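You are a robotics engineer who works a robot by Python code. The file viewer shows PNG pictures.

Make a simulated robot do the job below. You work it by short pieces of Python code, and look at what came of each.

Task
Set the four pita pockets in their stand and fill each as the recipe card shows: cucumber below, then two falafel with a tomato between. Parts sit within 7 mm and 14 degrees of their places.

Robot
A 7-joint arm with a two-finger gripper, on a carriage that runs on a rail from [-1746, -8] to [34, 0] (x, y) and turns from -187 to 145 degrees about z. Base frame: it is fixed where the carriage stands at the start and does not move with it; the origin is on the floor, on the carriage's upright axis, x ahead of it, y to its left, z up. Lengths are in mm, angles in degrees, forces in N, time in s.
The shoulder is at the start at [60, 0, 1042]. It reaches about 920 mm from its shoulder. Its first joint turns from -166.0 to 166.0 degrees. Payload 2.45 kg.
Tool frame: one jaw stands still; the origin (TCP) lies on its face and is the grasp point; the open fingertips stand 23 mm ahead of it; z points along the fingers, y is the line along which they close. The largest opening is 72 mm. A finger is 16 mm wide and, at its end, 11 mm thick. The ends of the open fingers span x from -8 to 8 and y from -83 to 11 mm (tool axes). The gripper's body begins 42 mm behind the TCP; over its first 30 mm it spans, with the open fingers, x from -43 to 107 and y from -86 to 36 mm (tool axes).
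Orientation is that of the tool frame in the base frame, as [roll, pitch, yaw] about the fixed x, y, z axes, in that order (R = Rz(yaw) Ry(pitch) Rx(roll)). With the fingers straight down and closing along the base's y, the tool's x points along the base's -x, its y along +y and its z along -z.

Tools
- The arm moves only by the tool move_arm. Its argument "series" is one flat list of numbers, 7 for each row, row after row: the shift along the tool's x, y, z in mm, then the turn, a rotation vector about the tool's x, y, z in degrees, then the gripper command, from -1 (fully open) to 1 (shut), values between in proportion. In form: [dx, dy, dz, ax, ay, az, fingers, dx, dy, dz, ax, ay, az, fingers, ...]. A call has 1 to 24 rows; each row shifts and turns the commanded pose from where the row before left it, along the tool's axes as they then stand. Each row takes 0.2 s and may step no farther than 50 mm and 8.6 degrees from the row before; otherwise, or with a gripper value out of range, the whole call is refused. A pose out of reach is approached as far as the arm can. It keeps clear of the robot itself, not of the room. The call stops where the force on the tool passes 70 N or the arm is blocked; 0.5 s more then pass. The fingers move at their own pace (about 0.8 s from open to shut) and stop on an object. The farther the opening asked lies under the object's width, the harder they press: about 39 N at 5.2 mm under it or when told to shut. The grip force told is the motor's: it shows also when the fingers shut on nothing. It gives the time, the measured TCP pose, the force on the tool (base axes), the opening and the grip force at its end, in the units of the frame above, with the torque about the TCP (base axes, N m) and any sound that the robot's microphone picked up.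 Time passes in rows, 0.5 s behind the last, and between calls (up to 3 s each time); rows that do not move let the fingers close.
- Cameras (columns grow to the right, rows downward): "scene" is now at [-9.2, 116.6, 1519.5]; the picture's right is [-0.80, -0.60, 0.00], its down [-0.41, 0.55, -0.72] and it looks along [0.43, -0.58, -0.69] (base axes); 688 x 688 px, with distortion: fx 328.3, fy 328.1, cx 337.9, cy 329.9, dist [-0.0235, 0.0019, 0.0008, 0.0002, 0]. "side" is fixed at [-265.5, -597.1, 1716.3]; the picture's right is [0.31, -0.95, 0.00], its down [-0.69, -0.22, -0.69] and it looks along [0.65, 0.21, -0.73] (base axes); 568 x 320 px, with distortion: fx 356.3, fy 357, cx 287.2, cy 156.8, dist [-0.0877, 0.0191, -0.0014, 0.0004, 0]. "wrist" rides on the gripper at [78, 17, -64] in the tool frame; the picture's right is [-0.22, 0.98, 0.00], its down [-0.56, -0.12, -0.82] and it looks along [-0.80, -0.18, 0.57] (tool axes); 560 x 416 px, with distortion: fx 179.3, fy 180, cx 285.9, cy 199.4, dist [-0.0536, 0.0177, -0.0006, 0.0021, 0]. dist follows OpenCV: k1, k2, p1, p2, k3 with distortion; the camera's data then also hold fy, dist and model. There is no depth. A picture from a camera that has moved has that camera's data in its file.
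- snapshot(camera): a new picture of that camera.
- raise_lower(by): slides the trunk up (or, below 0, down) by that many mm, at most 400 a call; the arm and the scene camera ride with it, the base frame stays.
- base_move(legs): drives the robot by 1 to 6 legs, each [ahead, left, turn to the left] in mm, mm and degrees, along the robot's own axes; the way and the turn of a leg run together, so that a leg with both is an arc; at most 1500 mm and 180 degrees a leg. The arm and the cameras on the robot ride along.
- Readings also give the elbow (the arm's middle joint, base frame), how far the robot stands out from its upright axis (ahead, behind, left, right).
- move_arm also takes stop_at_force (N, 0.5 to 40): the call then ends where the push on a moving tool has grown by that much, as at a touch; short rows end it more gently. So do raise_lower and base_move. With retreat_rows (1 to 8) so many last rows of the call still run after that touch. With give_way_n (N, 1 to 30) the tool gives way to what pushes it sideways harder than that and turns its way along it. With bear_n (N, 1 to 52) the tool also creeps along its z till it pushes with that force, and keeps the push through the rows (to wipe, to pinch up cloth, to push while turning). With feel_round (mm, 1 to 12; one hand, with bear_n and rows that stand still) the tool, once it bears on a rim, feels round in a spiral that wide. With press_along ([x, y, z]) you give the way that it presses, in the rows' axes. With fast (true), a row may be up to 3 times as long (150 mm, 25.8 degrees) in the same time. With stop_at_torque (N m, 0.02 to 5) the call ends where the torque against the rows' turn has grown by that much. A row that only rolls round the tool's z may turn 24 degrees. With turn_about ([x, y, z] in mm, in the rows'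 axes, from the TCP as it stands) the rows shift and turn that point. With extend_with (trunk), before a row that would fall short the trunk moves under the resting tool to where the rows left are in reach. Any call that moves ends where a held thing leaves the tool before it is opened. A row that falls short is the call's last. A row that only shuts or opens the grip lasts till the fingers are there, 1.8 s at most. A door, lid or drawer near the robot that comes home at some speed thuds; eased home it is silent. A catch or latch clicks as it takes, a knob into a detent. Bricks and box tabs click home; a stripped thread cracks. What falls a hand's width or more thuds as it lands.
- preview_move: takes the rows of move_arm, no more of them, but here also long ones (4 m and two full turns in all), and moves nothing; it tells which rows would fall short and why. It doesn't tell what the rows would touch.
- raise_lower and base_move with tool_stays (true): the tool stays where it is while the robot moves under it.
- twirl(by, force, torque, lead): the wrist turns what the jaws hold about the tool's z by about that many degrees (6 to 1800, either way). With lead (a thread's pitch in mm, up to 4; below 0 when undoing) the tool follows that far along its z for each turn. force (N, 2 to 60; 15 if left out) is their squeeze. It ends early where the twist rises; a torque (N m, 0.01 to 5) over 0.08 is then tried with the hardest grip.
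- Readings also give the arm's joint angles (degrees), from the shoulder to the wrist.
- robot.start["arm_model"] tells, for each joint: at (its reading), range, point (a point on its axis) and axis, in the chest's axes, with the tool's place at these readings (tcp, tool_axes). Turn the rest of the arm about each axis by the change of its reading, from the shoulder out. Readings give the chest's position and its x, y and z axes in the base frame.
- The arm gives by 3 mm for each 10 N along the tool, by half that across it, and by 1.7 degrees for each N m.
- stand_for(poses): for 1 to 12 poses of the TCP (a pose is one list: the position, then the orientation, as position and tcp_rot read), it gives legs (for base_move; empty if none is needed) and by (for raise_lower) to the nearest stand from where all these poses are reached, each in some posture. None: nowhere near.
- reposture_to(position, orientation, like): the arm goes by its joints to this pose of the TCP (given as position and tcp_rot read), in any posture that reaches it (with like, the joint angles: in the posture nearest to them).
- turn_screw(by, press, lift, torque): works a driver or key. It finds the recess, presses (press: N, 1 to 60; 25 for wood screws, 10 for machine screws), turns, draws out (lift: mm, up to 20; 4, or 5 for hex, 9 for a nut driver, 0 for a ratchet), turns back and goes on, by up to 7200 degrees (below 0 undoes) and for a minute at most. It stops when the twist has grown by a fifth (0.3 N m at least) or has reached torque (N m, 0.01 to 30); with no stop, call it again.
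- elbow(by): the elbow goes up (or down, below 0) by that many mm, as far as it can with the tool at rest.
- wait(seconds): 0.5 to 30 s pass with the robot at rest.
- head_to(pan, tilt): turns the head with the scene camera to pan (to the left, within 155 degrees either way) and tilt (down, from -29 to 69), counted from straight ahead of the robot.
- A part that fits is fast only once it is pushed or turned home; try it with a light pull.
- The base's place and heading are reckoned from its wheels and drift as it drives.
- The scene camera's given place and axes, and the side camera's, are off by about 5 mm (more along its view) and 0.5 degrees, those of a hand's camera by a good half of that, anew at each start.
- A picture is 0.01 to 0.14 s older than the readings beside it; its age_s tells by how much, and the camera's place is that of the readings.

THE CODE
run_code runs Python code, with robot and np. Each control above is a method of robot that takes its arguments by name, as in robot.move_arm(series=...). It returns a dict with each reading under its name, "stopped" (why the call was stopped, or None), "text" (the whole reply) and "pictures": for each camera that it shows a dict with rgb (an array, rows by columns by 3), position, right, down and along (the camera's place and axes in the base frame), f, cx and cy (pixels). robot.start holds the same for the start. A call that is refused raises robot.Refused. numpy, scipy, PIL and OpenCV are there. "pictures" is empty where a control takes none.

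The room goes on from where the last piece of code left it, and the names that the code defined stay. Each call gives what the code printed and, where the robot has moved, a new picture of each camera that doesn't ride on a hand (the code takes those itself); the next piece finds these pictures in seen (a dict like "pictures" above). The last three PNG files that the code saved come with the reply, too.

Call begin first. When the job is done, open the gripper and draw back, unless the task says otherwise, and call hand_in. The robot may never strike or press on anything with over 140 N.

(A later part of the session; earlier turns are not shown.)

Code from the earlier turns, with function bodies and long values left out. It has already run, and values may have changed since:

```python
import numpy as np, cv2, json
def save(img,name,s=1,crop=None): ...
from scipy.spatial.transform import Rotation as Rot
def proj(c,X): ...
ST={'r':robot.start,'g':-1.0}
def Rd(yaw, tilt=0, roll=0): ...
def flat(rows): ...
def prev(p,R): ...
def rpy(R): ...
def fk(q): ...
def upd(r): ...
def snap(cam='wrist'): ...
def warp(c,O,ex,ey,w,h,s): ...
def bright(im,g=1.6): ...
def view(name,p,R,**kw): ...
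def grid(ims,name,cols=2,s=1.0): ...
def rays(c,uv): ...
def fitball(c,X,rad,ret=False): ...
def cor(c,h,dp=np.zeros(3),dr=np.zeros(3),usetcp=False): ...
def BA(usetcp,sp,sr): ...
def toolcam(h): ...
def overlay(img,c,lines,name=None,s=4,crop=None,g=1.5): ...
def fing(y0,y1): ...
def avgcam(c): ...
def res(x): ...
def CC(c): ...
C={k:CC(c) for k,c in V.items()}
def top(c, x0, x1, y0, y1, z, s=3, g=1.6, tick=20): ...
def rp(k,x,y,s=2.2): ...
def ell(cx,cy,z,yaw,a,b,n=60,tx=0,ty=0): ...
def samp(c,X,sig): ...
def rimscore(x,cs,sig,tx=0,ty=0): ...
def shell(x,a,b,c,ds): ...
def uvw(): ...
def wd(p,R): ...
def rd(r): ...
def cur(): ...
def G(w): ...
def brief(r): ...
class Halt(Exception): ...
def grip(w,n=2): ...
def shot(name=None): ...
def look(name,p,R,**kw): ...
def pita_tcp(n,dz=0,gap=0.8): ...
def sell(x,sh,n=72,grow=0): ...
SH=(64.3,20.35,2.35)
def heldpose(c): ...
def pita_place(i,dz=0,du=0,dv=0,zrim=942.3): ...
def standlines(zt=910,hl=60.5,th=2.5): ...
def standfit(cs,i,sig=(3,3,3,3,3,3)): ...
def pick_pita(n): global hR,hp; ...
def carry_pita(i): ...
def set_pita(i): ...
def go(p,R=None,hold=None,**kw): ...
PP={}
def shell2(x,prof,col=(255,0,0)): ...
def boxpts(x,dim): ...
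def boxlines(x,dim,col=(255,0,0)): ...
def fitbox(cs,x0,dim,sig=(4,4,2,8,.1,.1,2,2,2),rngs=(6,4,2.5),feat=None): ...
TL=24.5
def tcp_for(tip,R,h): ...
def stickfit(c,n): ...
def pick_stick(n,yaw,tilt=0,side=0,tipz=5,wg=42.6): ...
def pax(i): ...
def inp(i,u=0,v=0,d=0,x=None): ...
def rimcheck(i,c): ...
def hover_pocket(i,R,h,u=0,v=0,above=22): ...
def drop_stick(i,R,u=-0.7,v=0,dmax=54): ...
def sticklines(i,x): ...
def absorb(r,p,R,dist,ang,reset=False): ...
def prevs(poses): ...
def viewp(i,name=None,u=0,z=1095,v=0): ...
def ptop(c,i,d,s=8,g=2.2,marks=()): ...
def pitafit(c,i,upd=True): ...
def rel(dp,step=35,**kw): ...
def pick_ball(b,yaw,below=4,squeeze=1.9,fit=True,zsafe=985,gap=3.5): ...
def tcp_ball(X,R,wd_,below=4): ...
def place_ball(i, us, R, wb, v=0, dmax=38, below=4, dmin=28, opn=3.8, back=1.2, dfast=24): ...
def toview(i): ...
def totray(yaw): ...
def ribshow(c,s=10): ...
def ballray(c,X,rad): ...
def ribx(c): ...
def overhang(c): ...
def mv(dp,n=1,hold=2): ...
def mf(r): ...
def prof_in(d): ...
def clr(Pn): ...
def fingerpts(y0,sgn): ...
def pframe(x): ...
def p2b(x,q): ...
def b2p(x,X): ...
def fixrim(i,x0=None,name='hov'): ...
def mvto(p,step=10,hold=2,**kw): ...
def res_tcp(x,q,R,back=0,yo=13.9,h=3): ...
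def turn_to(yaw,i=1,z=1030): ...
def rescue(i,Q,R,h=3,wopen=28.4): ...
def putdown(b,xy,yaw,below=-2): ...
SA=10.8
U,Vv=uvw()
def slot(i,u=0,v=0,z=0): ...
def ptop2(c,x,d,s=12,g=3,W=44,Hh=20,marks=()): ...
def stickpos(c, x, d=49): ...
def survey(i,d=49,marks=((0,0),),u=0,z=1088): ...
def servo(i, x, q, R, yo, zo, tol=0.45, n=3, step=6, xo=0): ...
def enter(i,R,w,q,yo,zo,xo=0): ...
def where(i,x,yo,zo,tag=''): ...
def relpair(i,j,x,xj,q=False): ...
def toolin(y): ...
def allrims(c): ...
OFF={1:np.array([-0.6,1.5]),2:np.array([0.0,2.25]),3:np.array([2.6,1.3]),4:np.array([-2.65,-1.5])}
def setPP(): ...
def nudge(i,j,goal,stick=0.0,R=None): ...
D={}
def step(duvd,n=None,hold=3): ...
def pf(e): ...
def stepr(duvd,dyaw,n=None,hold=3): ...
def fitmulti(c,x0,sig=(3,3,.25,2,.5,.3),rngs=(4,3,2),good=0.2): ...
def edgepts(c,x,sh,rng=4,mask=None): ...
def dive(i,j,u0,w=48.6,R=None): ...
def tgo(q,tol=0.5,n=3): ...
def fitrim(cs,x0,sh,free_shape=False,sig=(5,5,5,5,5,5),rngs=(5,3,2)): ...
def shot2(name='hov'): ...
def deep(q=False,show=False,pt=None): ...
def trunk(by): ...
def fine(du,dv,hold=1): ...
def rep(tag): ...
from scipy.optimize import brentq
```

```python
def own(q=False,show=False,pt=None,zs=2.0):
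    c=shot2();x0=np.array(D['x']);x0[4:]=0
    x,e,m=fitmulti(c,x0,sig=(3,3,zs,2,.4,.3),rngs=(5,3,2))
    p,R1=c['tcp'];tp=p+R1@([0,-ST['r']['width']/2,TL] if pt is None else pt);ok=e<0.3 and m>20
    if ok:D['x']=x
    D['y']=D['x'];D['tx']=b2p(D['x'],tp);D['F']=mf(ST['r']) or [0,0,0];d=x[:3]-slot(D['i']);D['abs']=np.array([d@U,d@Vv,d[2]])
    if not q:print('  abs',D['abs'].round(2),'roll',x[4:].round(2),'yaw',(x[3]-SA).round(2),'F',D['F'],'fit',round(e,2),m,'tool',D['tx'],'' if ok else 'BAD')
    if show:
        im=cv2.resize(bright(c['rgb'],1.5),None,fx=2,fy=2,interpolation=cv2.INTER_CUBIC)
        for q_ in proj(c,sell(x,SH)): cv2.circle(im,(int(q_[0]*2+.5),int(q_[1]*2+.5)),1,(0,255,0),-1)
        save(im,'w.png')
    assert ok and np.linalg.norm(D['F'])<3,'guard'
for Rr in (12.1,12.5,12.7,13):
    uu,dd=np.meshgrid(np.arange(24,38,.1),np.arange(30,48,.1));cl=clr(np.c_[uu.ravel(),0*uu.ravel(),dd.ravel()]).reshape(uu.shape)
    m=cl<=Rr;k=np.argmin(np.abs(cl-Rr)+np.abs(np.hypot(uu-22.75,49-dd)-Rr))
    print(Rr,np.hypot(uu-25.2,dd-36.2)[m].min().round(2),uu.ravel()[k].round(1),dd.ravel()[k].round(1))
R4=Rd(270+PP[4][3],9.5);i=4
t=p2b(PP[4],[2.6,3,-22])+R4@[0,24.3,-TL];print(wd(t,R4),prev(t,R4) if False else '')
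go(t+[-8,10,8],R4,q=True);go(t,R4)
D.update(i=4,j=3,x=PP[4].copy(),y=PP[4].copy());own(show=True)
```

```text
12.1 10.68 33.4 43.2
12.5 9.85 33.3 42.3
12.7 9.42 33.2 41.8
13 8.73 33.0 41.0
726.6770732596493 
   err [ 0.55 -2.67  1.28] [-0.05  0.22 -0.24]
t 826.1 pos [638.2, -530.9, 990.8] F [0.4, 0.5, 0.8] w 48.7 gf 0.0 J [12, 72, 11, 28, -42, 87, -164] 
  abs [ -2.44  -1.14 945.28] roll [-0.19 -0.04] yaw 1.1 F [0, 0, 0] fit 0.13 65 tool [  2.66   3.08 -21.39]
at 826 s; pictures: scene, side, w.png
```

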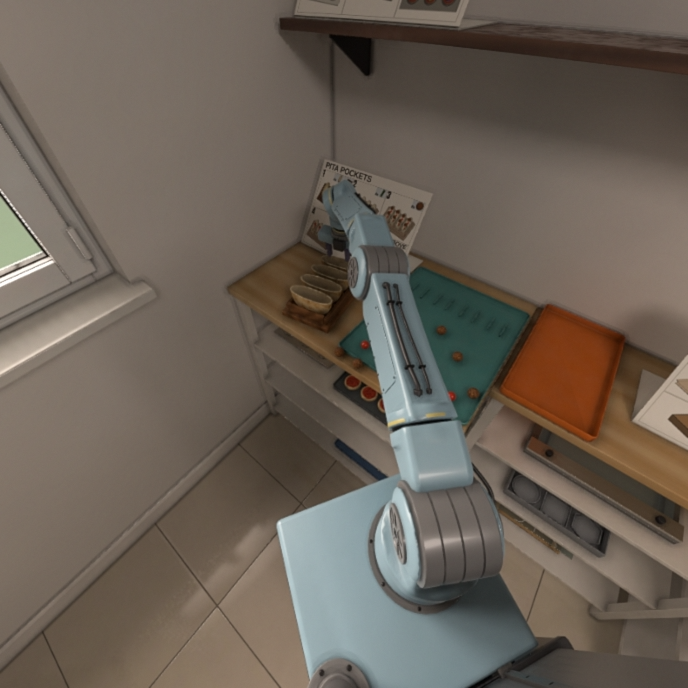

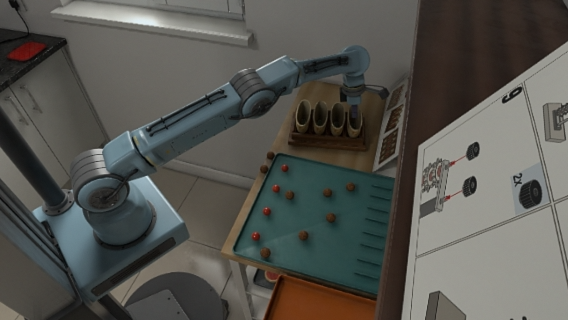

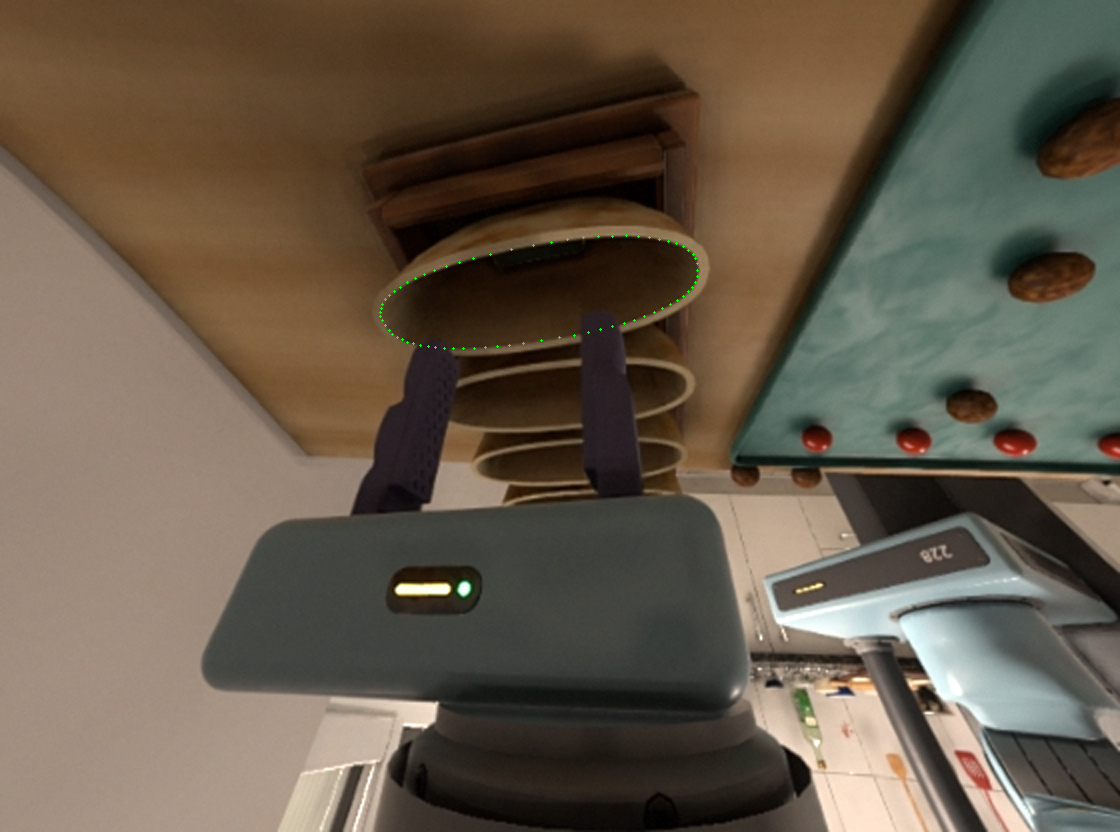

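```python
def ogo(q,tol=0.5,n=3,f=None,**kw):
    f=f or own
    for k in range(n):
        e=np.array(q,float)-D['tx']
        if np.abs(e).max()<tol:break
        step(e,n=int(np.ceil(np.linalg.norm(e)/(6 if np.linalg.norm(e)>8 else 2))));f(**kw)
ogo([2.3,2,10],1,1);ogo([2.3,1,30],1,1);ogo([2.2,0,44],0.7,2);own(show=True)
```

```text
abs [ -1.03  -2.09 947.13] roll [-0.18 -0.06] yaw 1.02 F [0.1, 0.05, 0.07] fit 0.12 63 tool [ 0.9   2.97 11.84] 
  abs [ -1.8   -2.2  946.28] roll [-0.12  0.  ] yaw 0.99 F [0.35, 0.17, 0.08] fit 0.14 62 tool [ 3.04  1.1  29.18] 
  abs [ -1.17  -2.48 945.59] roll [-0.3  -0.05] yaw 1.94 F [0.11, -0.1, -0.29] fit 0.13 58 tool [ 1.58  0.26 43.32] 
  abs [ -1.15  -2.54 945.62] roll [-0.39 -0.02] yaw 1.98 F [0.11, -0.1, -0.29] fit 0.1 58 tool [ 1.56  0.32 43.34]
at 831 s; pictures: scene, side, w.png
```

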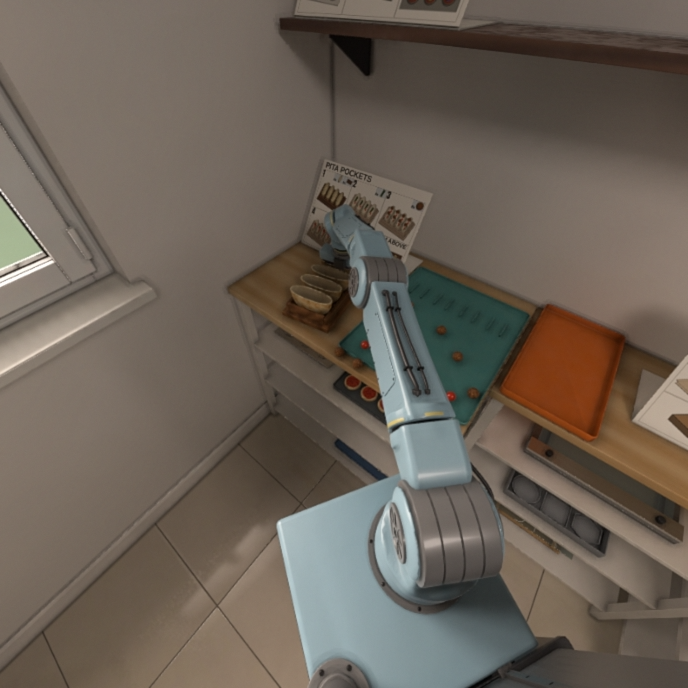

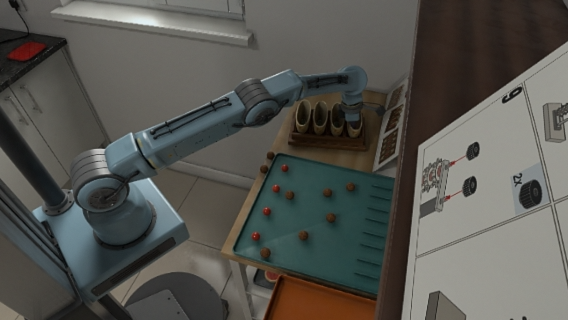

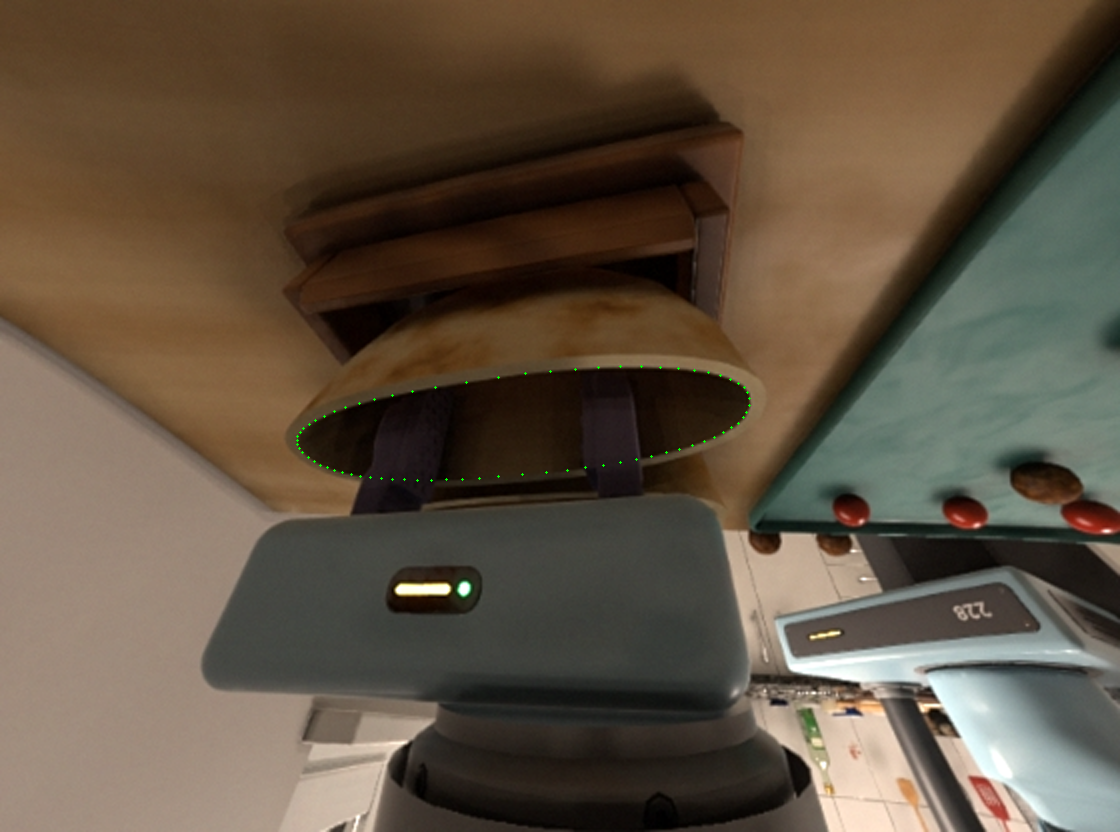

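```python
def reorient(R2,pt=None,duvd=(0,0,0),n=3,hold=2):
    p,R=cur();off=np.array([0,-ST['r']['width']/2,TL]) if pt is None else np.array(pt,float);tp=p+R@off;rv=Rot.from_matrix(R2@R.T).as_rotvec()
    rows=[];pa,Ra=p,R
    for k in range(1,n+1):
        Rb=Rot.from_rotvec(rv*k/n).as_matrix()@R;pb=tp+pframe(D['x'])[1]@np.array(duvd,float)*k/n-Rb@off
        rows.append(list(Ra.T@(pb-pa))+list(Rot.from_matrix(Ra.T@Rb).as_rotvec(degrees=True))+[ST['g']]);pa,Ra=pb,Rb
    r=robot.move_arm(series=flat(rows+[[0,0,0,0,0,0,ST['g']]]*hold));ST['r']=r;ST['p']=pb;ST['R']=Rb
ogo([1.5,-0.5,33],1,1)
R4=Rd(270+D['x'][3],6.6,3);print(wd(p2b(D['x'],[2.3,-1,50])+R4@[0,24.3,-TL],R4))
reorient(R4,duvd=(0.5,-0.3,2));own();brief(ST['r'])
ogo([2.3,-1.2,44],0.7,2);own(show=True)
```

```text
abs [ -0.13  -3.19 946.84] roll [-0.15 -0.04] yaw 2.14 F [-0.31, 0.13, 0.02] fit 0.11 60 tool [ 0.53  0.16 34.18] 
731.4874897456386
  abs [ -0.65  -3.33 945.84] roll [-0.03  0.06] yaw 2.3 F [0.09, -0.03, 0.21] fit 0.13 63 tool [ 1.55 -0.01 35.2 ] 
t 832.9 pos [637.0, -536.7, 933.0] F [0.3, -0.5, 0.5] w 48.7 gf 0.0 J [14, 76, 13, 27, -39, 81, -164] 
  abs [ -1.06  -2.22 945.93] roll [0.02 0.01] yaw 2.13 F [0.03, -0.43, 0.11] fit 0.13 63 tool [ 2.65 -2.36 44.1 ] 
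  abs [ -0.76  -2.39 945.53] roll [-0.03  0.03] yaw 2.19 F [-0.23, 0.03, 0.01] fit 0.12 60 tool [ 2.  -1.  43.6] 
  abs [ -0.74  -2.42 945.55] roll [-0.04  0.04] yaw 2.17 F [-0.23, 0.03, 0.01] fit 0.12 59 tool [ 1.99 -0.97 43.62]
at 835 s; pictures: scene, side, w.png
```

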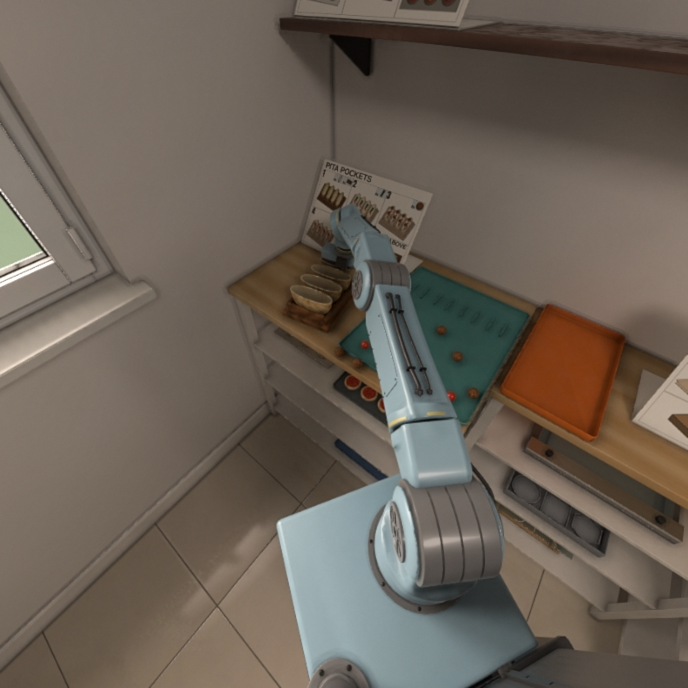

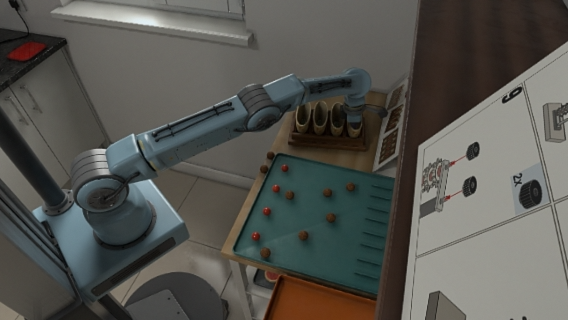

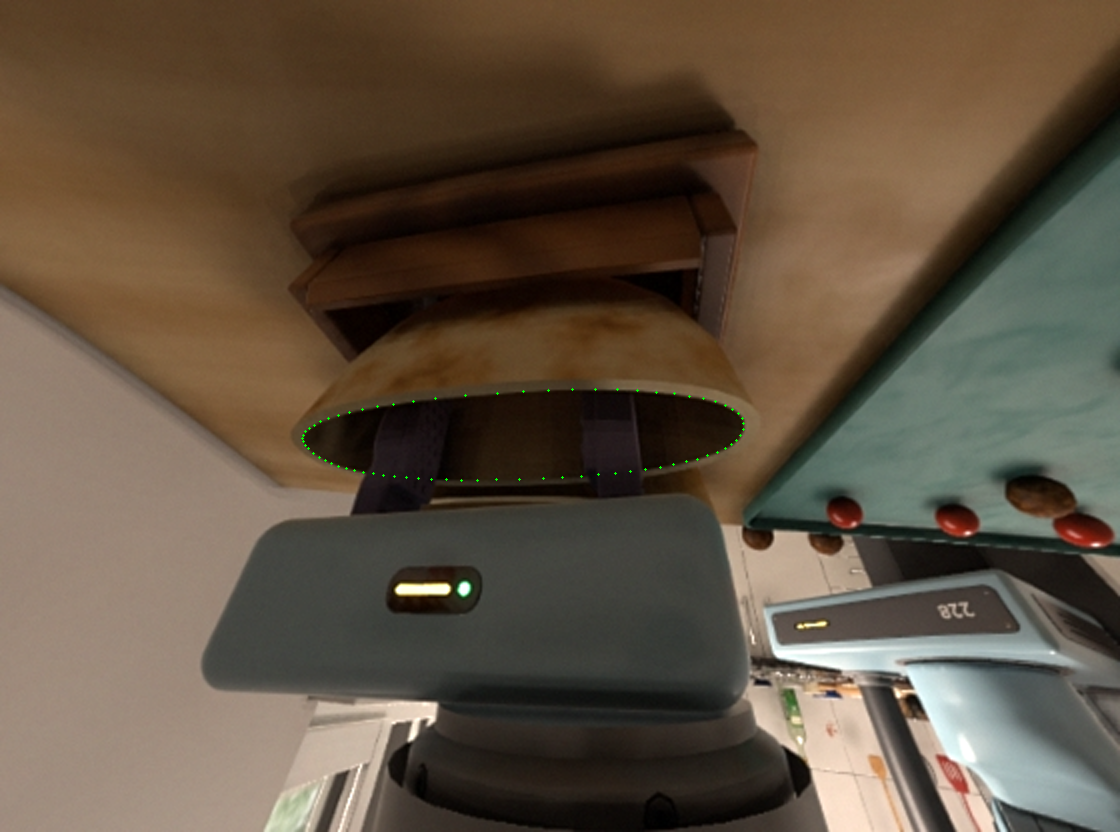

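```python
ogo([2.5,-1.0,46],0.5,2);step([0,0,2.5]);own()
step(np.array([2.3,-1.0,51.4])-D['tx']);own()
```

```text
abs [ -1.22  -1.77 944.57] roll [0.03 0.03] yaw 2.22 F [-0.09, -0.34, 0.07] fit 0.16 63 tool [ 2.96 -1.67 45.02] 
  abs [ -2.06  -2.61 945.65] roll [-0.    0.05] yaw 2.28 F [0.34, 0.35, -0.17] fit 0.15 61 tool [ 3.38 -0.2  47.06] 
  abs [ -1.73  -2.22 945.84] roll [-0.06 -0.  ] yaw 2.21 F [-0.06, -0.14, 0.13] fit 0.11 58 tool [ 3.03 -0.57 49.77] 
  abs [ -1.08  -2.78 946.41] roll [-0.09  0.  ] yaw 1.89 F [-0.03, -0.2, -0.09] fit 0.12 51 tool [ 1.67 -0.43 51.97]
at 839 s; pictures: scene, side
```

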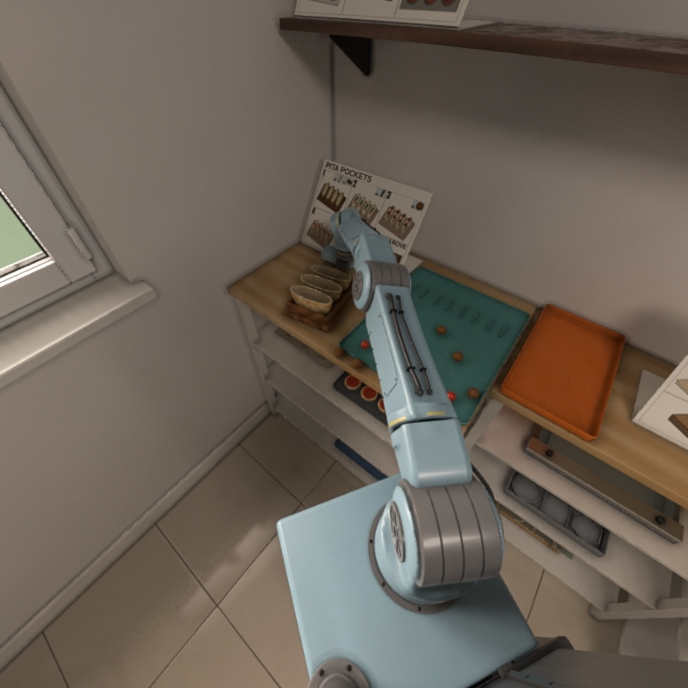

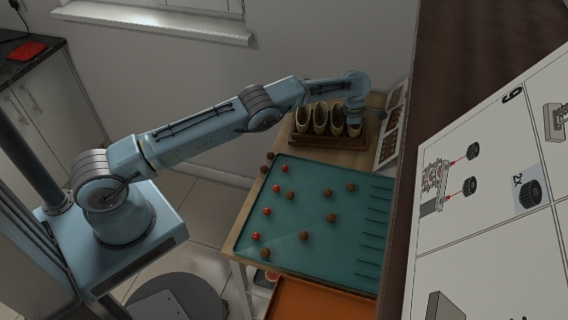

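```python
step([-1.6,-0.3,-0.5]);own()
step(np.array([-1.2,-0.6,51.4])-D['tx']);own()
```

```text
abs [ -1.33  -2.46 946.1 ] roll [-0.1  -0.01] yaw 1.83 F [-0.13, -0.17, -0.22] fit 0.12 51 tool [ 0.3  -1.03 51.17] 
  abs [ -0.73  -1.84 945.84] roll [-0.03  0.  ] yaw 2.1 F [-0.15, -0.32, 0.33] fit 0.13 51 tool [-1.82 -1.22 51.13]
at 841 s; pictures: scene, side
```

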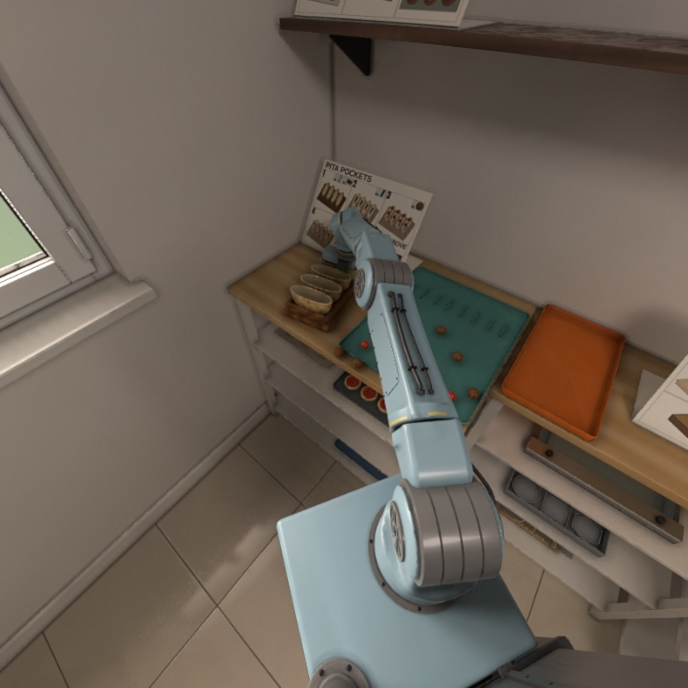

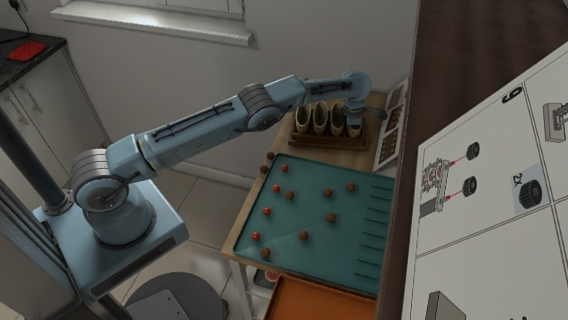

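```python
step([1.2,0.2,-4]);own(q=True);p,R=cur();mv(-R[:,2]*45,6);mv(np.array([-8,10,40.]),4);ST['P']=1.5;ST['Pr']=0.05
PP[4][3]=D['x'][3]
go(slot(3,-30,0,1015),Rd(280),q=True);turn_to(10,2);go(slot(2,-50,0,1020),Rd(SA,28),q=True)
ims=[]
for i in (4,3,2,1):
    c,x,im=survey(i);ims.append(im);C['S%d'%i]=c;C['S%d'%i]['x']=x
    if i in (2,3):allrims(c)
save(np.vstack([np.hstack(ims[:2]),np.hstack(ims[2:])]),'s.png',0.7)
```

```text
err [-1.59  1.24 -1.06] [-0.22 -0.12  0.23]
pita 4 [ -3.72  -1.94 944.56] yaw 2.3 0.11 54 stick [-0.1  0.1 46.6 13.8]
pita 3 [  0.33  -1.3  944.47] yaw 0.0 0.14 50 stick [-0.1  0.4 46.2 14. ]
   all [[0.0, 1.7], [0.9, 0.6], [0.3, -1.3], [-2.1, -1.4]] [np.float64(0.1), np.float64(0.12), np.float64(0.15), np.float64(0.1)]
pita 2 [  1.23  -0.61 944.15] yaw 0.1 0.15 50 stick [ 0.7  0.3 46.6 14.2]
   all [[0.6, 0.6], [1.2, -0.6], [0.4, -2.3], [-2.0, -2.2]] [np.float64(0.13), np.float64(0.16), np.float64(0.12), np.float64(0.12)]
pita 1 [  0.28   1.28 944.23] yaw -0.6 0.1 49 stick [-1.3  0.1 46.2 13.4]
at 860 s; pictures: scene, side, s.png
```

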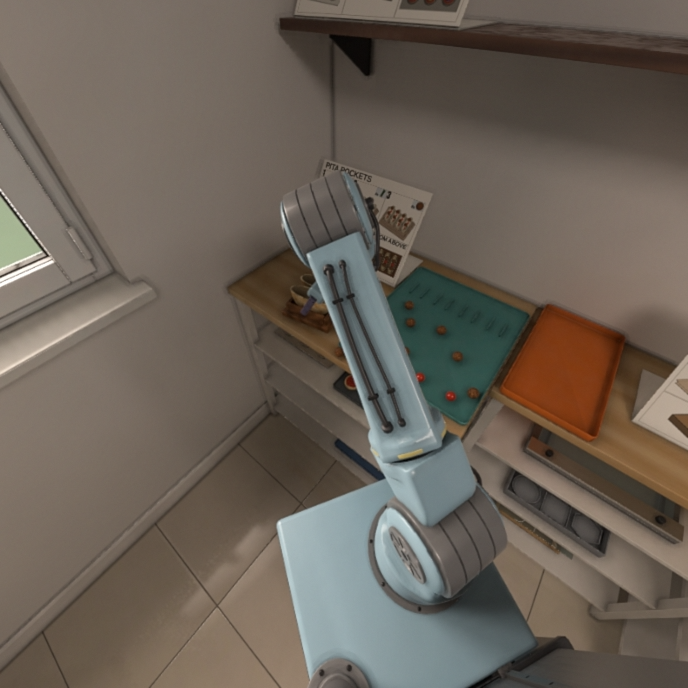

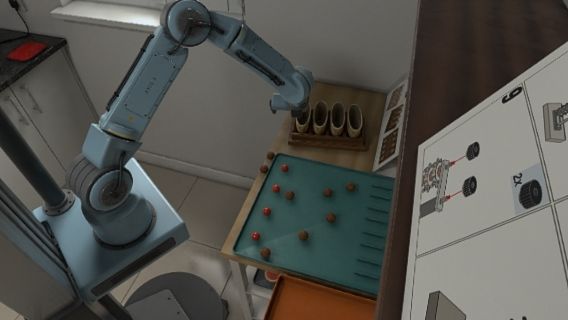

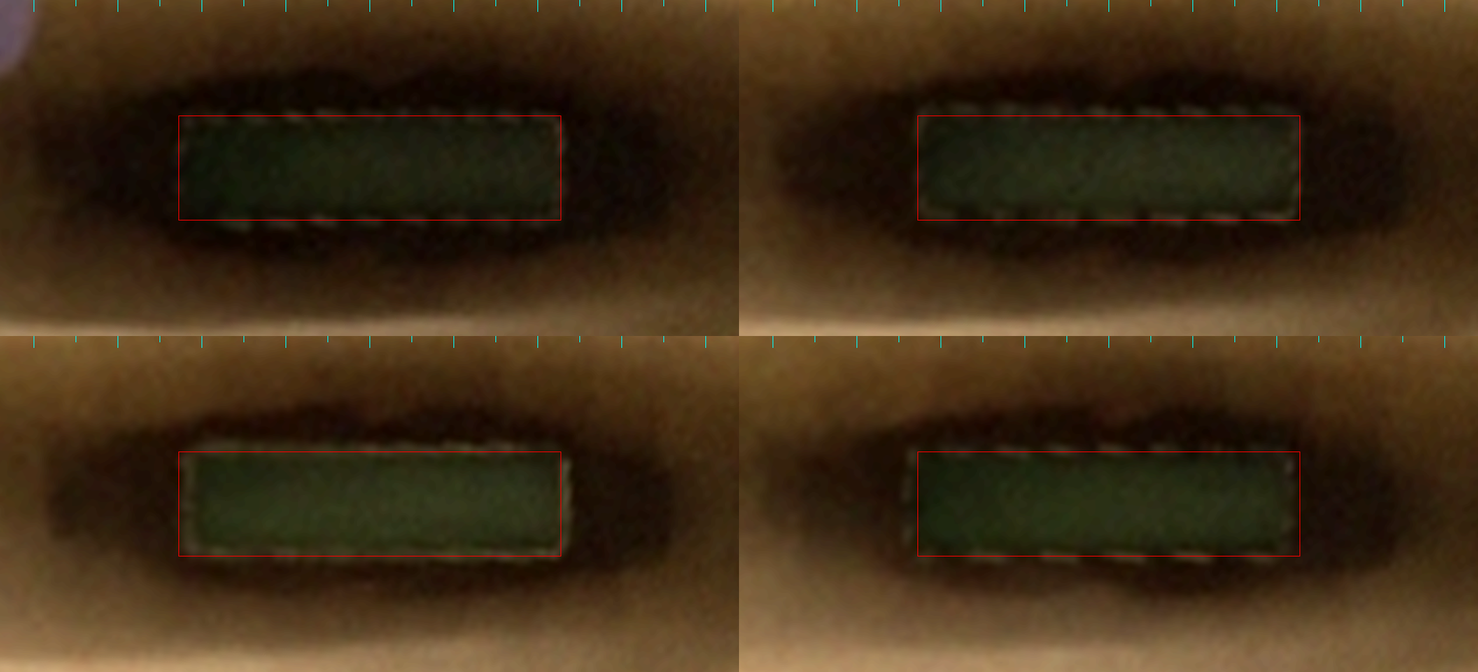

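```python
OFF[1]=np.array([-0.3,1.7]);OFF[2]=np.array([0.5,0.5]);OFF[3]=np.array([0.0,-1.1]);OFF[4]=np.array([-2.5,-1.2]);setPP();print(PP)
Rp=Rd(PP[4][3],33,2);pt=[0,0,TL]
t=p2b(PP[4],[2,-25.6,12])-Rp@pt;print(wd(t,Rp),wd(t-40*Rp[:,2],Rp))
go(slot(3,-60,0,1020),Rp,w=13,q=True);go(t-45*Rp[:,2],Rp);D.update(i=4,j=3,x=PP[4].copy(),y=PP[4].copy());own(show=True,pt=pt)
```

```text
{1: array([ 630.79, -364.43,  944.6 ,   10.21,    0.  ,    0.  ]), 2: array([ 642.33, -420.66,  944.6 ,   10.91,    0.  ,    0.  ]), 3: array([ 652.67, -477.53,  944.6 ,   10.84,    0.  ,    0.  ]), 4: array([ 660.77, -533.3 ,  944.6 ,   13.09,    0.  ,    0.  ])}
735.9365902992589 728.5445831556293
t 862.4 pos [631.4, -568.8, 990.3] F [-0.4, 0.1, -0.6] w 13.1 gf 0.1 J [14, 76, -30, 26, 36, 88, 74] 
  abs [ -3.01  -0.64 944.06] roll [ 0.06 -0.01] yaw 2.3 F [0, 0, 0] fit 0.14 62 tool [-22.34 -27.66 -26.04]
at 862 s; pictures: scene, side, w.png
```

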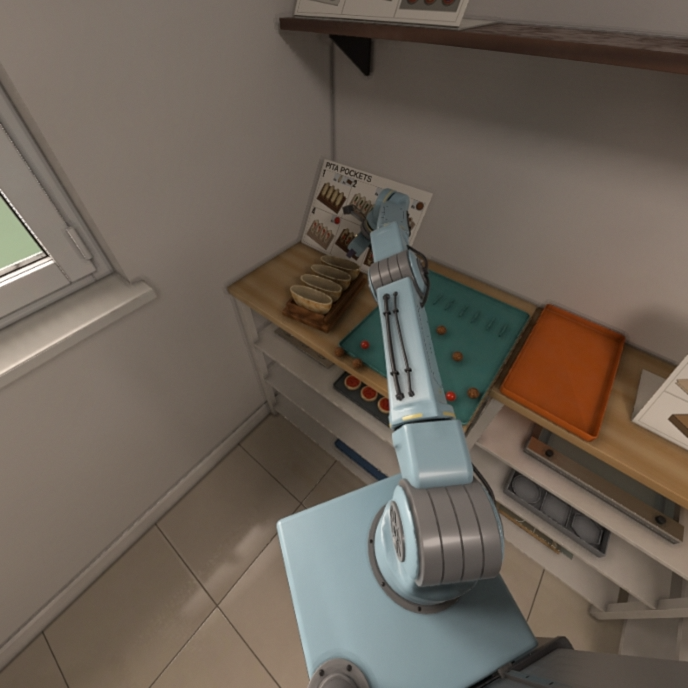

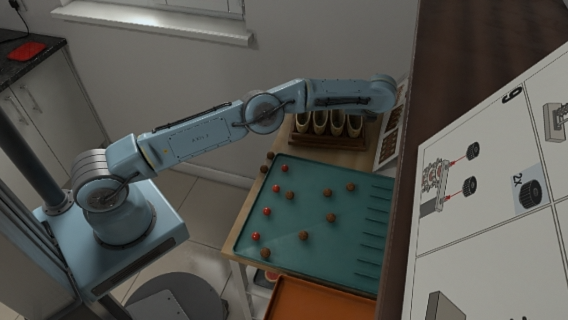

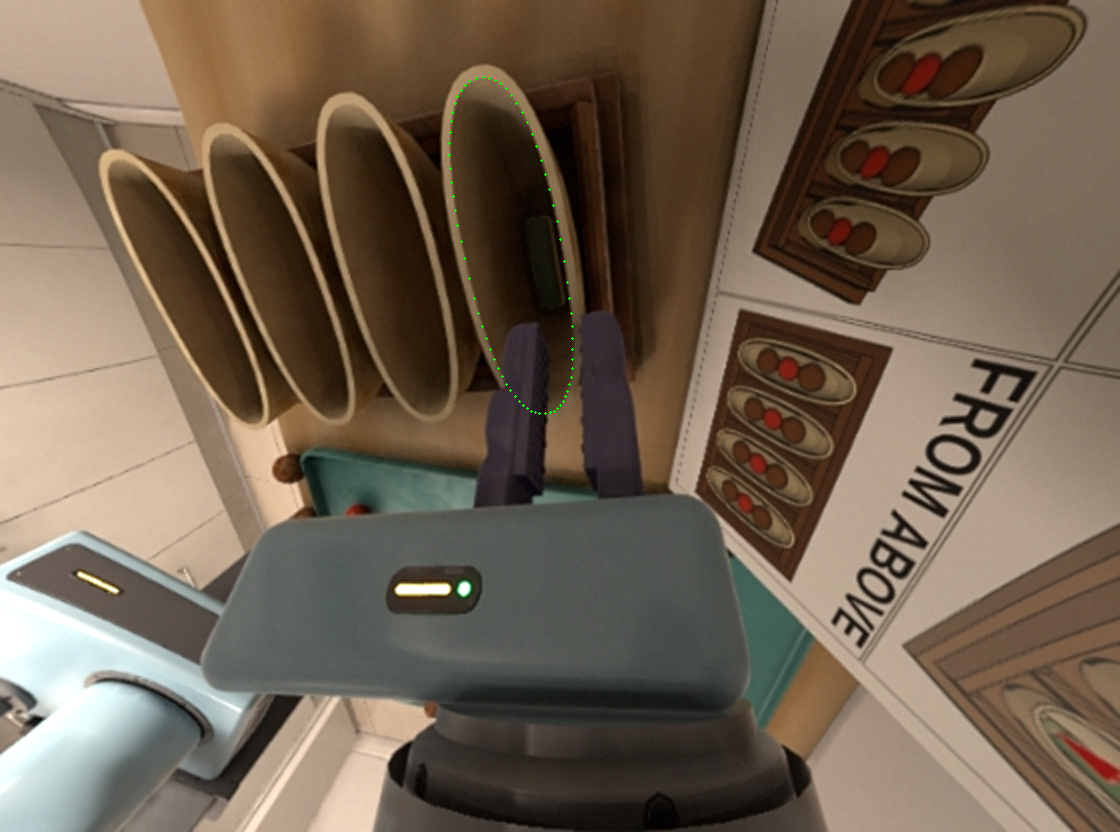

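```python
Rp=Rd(D['x'][3],36.5,1.5);reorient(Rp,pt=pt,duvd=(10,1,14),n=4);own(pt=pt)
def pair(j=3):
    c=C['hov'];y0=PP[j].copy();y0[:3]+=D['x'][:3]-PP[D['i']][:3];y,e,m=fitmulti(c,y0,sig=(3,3,2,2,.3,.3),rngs=(5,3,2))
    d=(D['x'][:3]-slot(D['i']))-(y[:3]-slot(j));print('   off',(OFF[j]+[d@U,d@Vv]).round(2),'dz',d[2].round(2),'yaw',(D['x'][3]-y[3]+PP[j][3]-SA).round(2),round(e,2));return OFF[j]+[d@U,d@Vv],d[2],D['x'][3]-y[3]+PP[j][3]
pair();ogo([0,-25.6,11],0.6,2,pt=pt);pair();own(show=True,pt=pt,q=True);brief(ST['r'])
```

```text
abs [ -2.76  -0.47 944.68] roll [ 0.09 -0.02] yaw 2.31 F [0.37, -0.32, -0.03] fit 0.15 59 tool [-12.55 -26.88 -11.45] 
   off [-2.38 -1.32] dz -0.08 yaw 2.34 0.1
  abs [ -4.02   1.05 945.71] roll [0.04 0.01] yaw 2.3 F [-0.23, -0.25, -0.43] fit 0.11 44 tool [  1.21 -27.18  12.03] 
  abs [ -3.18   1.05 944.68] roll [ 0.07 -0.03] yaw 2.24 F [-0.19, -0.19, -0.29] fit 0.19 45 tool [ -0.82 -25.57   9.98] 
   off [-2.35 -1.26] dz 0.04 yaw 2.24 0.13
t 866.5 pos [650.1, -562.1, 954.1] F [-0.9, 0.1, -0.7] w 13.1 gf 0.0 J [14, 78, -27, 27, 41, 81, 74]
at 867 s; pictures: scene, side, w.png
```

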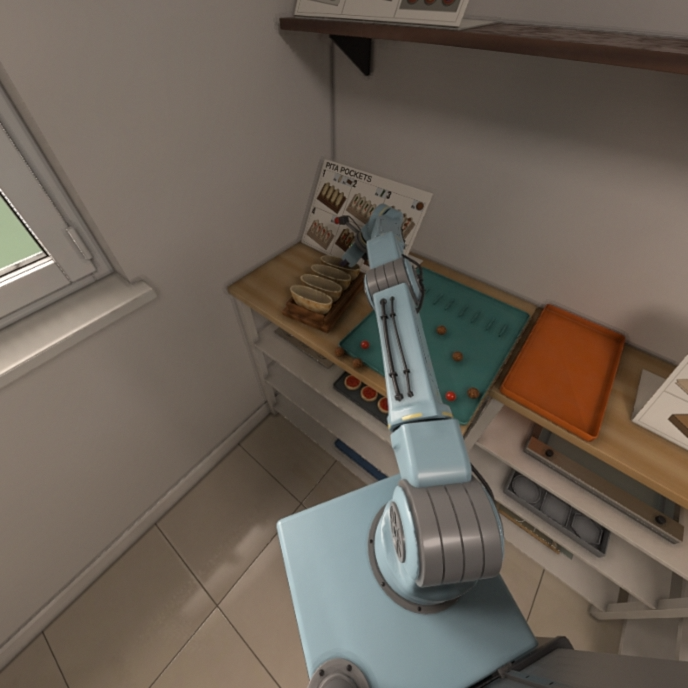

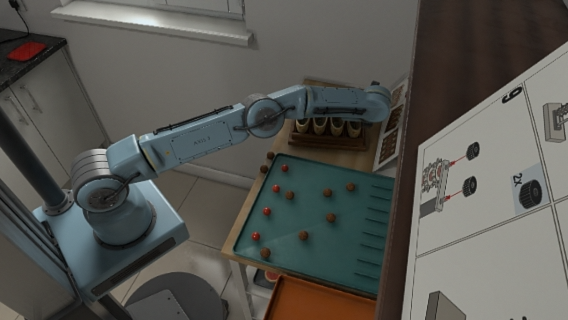

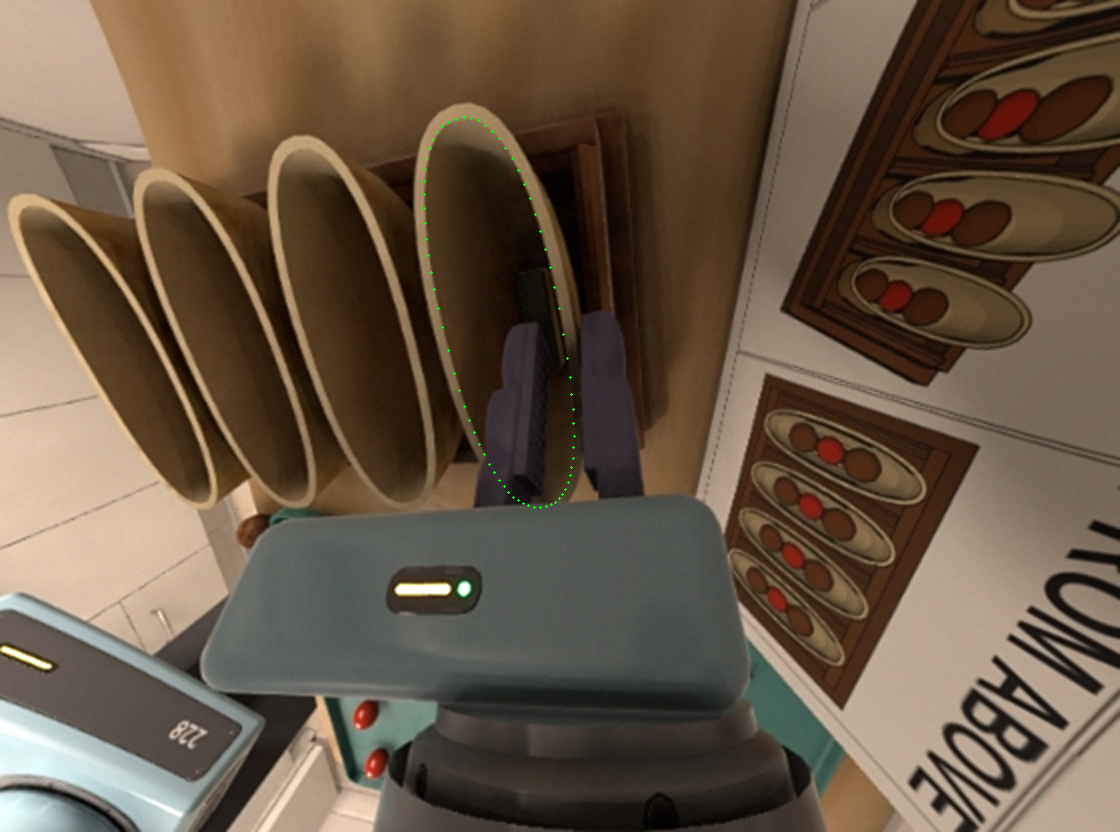

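```python
grip(8,2);grip(1.0,4);own(pt=pt);o,dz,yw=pair()
step([0,0,-1.6]);own(pt=pt);o,dz,yw=pair()
```

```text
t 867.3 pos [650.1, -562.1, 953.9] F [0.1, -0.8, -0.6] w 8.0 gf 0.2 J [14, 78, -27, 27, 41, 81, 74] 
t 868.7 pos [650.0, -561.9, 954.3] F [-0.4, 0.9, 1.5] w 3.9 gf 36.1 J [14, 78, -27, 27, 41, 81, 74] 
  abs [ -4.02  -0.7  943.76] roll [ 0.18 -0.06] yaw 5.57 F [-0.1, 0.57, 0.82] fit 0.16 52 tool [ -1.28 -23.79   9.05] 
   off [-3.34 -2.76] dz -0.62 yaw 5.64 0.11
  abs [ -4.19  -0.92 945.75] roll [ 0.14 -0.02] yaw 5.63 F [0.19, 0.58, 1.53] fit 0.12 51 tool [ -1.11 -23.58   9.44] 
   off [-3.56 -2.94] dz -0.25 yaw 5.7 0.13
at 870 s; pictures: scene, side
```

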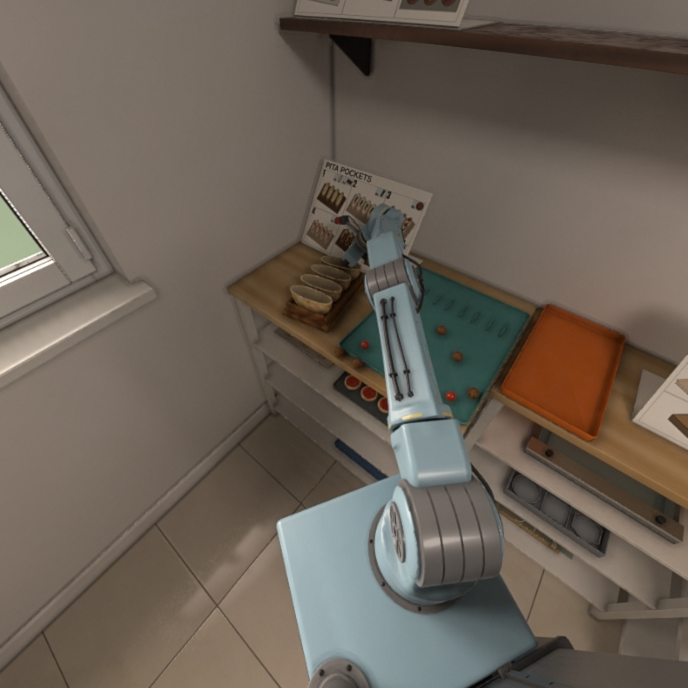

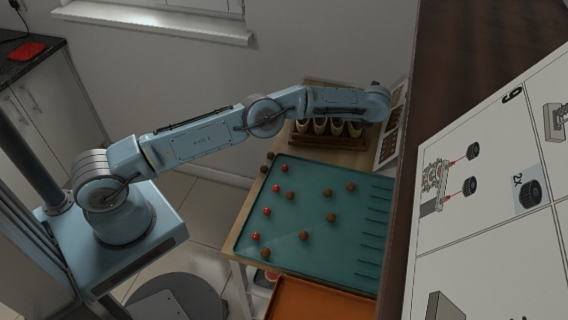

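```python
def carry(duvd,dyaw,n=3):
    p,R=C['hov']['tcp'];ptc=R.T@(D['x'][:3]-p);R2=Rot.from_euler('z',dyaw,degrees=True).as_matrix()@cur()[1]
    x=D['x'].copy();dp=pframe(x)[1]@np.array(duvd,float);reorient(R2,pt=ptc,duvd=duvd,n=n);D['x'][:3]+=dp;D['x'][3]+=dyaw
step([0,0,-1.8]);D['x'][2]+=1.5;own(pt=pt);o,dz,yw=pair()
carry([0-o[0],-0.8-o[1],0],SA-yw,n=4);own(pt=pt,show=True);o,dz,yw=pair()
```

```text
abs [ -3.85  -0.43 946.32] roll [ 0.13 -0.07] yaw 5.48 F [0.29, -0.33, 0.18] fit 0.18 55 tool [ -1.46 -24.06   8.22] 
   off [-3.28 -2.5 ] dz 0.07 yaw 5.54 0.11
  abs [ -0.85   1.43 946.53] roll [ 0.05 -0.01] yaw 0.21 F [0.06, 0.1, -0.47] fit 0.16 54 tool [ -1.44 -23.93   8.41] 
   off [-0.13 -0.09] dz 0.35 yaw 0.31 0.09
at 872 s; pictures: scene, side, w.png
```

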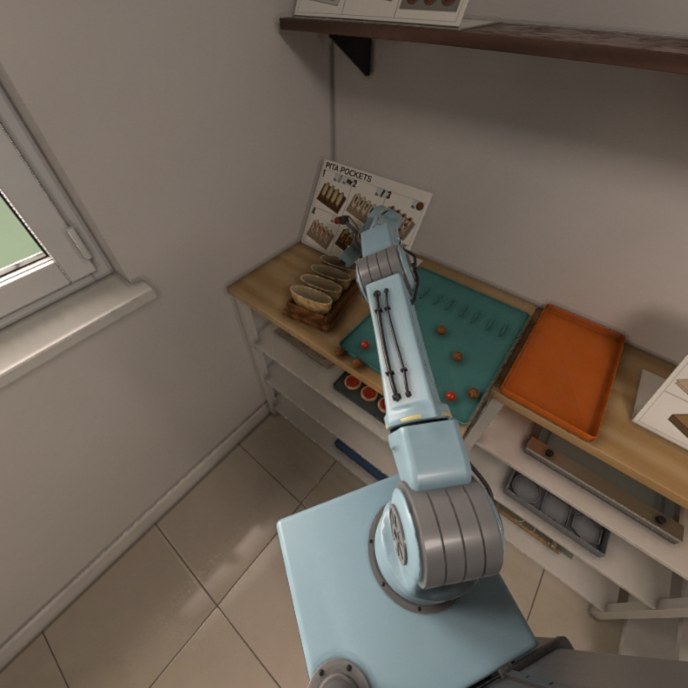

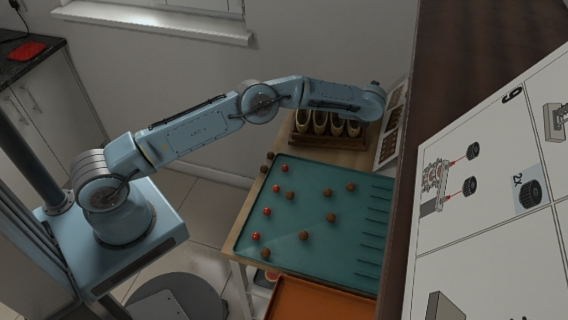

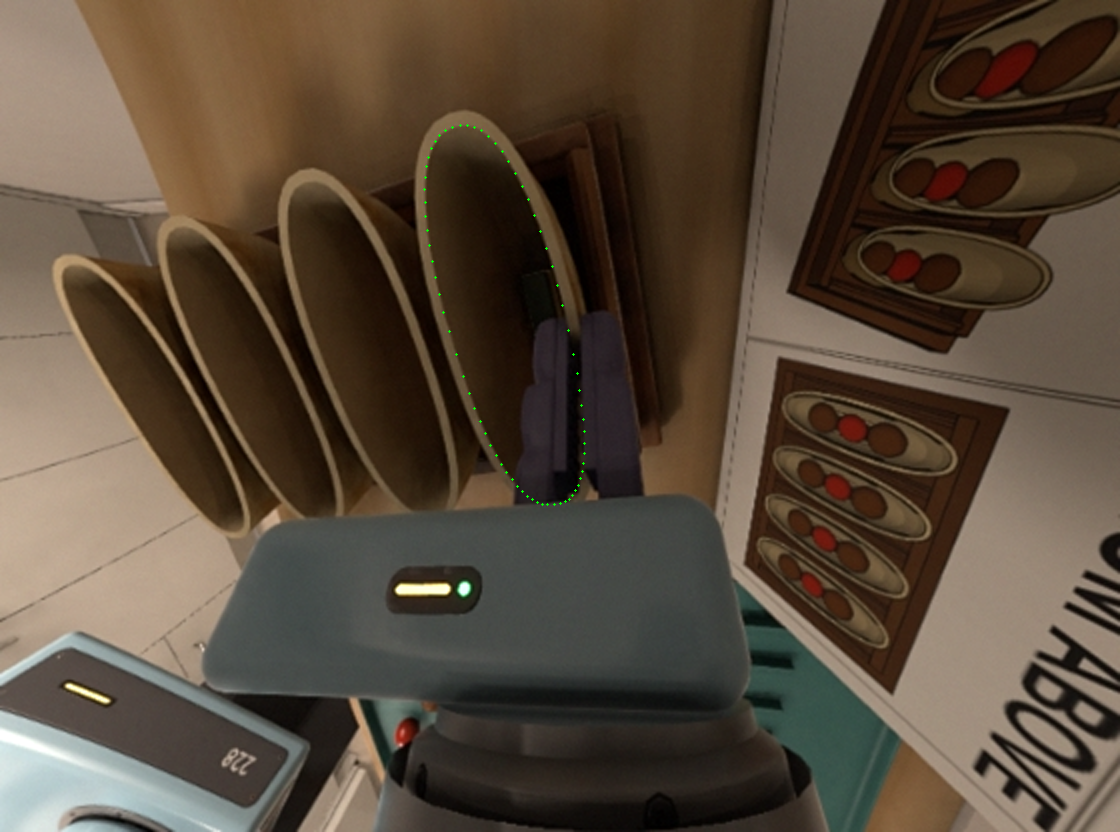

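```python
grip(12,4);own(pt=pt);o,dz,yw=pair()
step([0,-1.5,0]);own(pt=pt);o,dz,yw=pair()
```

```text
t 873.4 pos [650.4, -558.6, 956.2] F [0.4, 0.8, 0.1] w 11.9 gf 0.1 J [11, 74, -26, 38, 45, 73, 76] 
  abs [ -1.32   1.74 946.48] roll [-1.65  0.03] yaw 0.25 F [0.0, -0.13, 0.1] fit 0.12 50 tool [ -0.98 -24.24   8.35] 
   off [-0.63  0.26] dz 0.45 yaw 0.34 0.09
  abs [ -1.57   0.2  945.44] roll [-0.04  0.02] yaw 0.15 F [0.04, -0.01, -0.1] fit 0.16 49 tool [ -0.73 -24.18   7.34] 
   off [-0.87 -2.05] dz 0.28 yaw 0.35 0.07
at 874 s; pictures: scene, side
```

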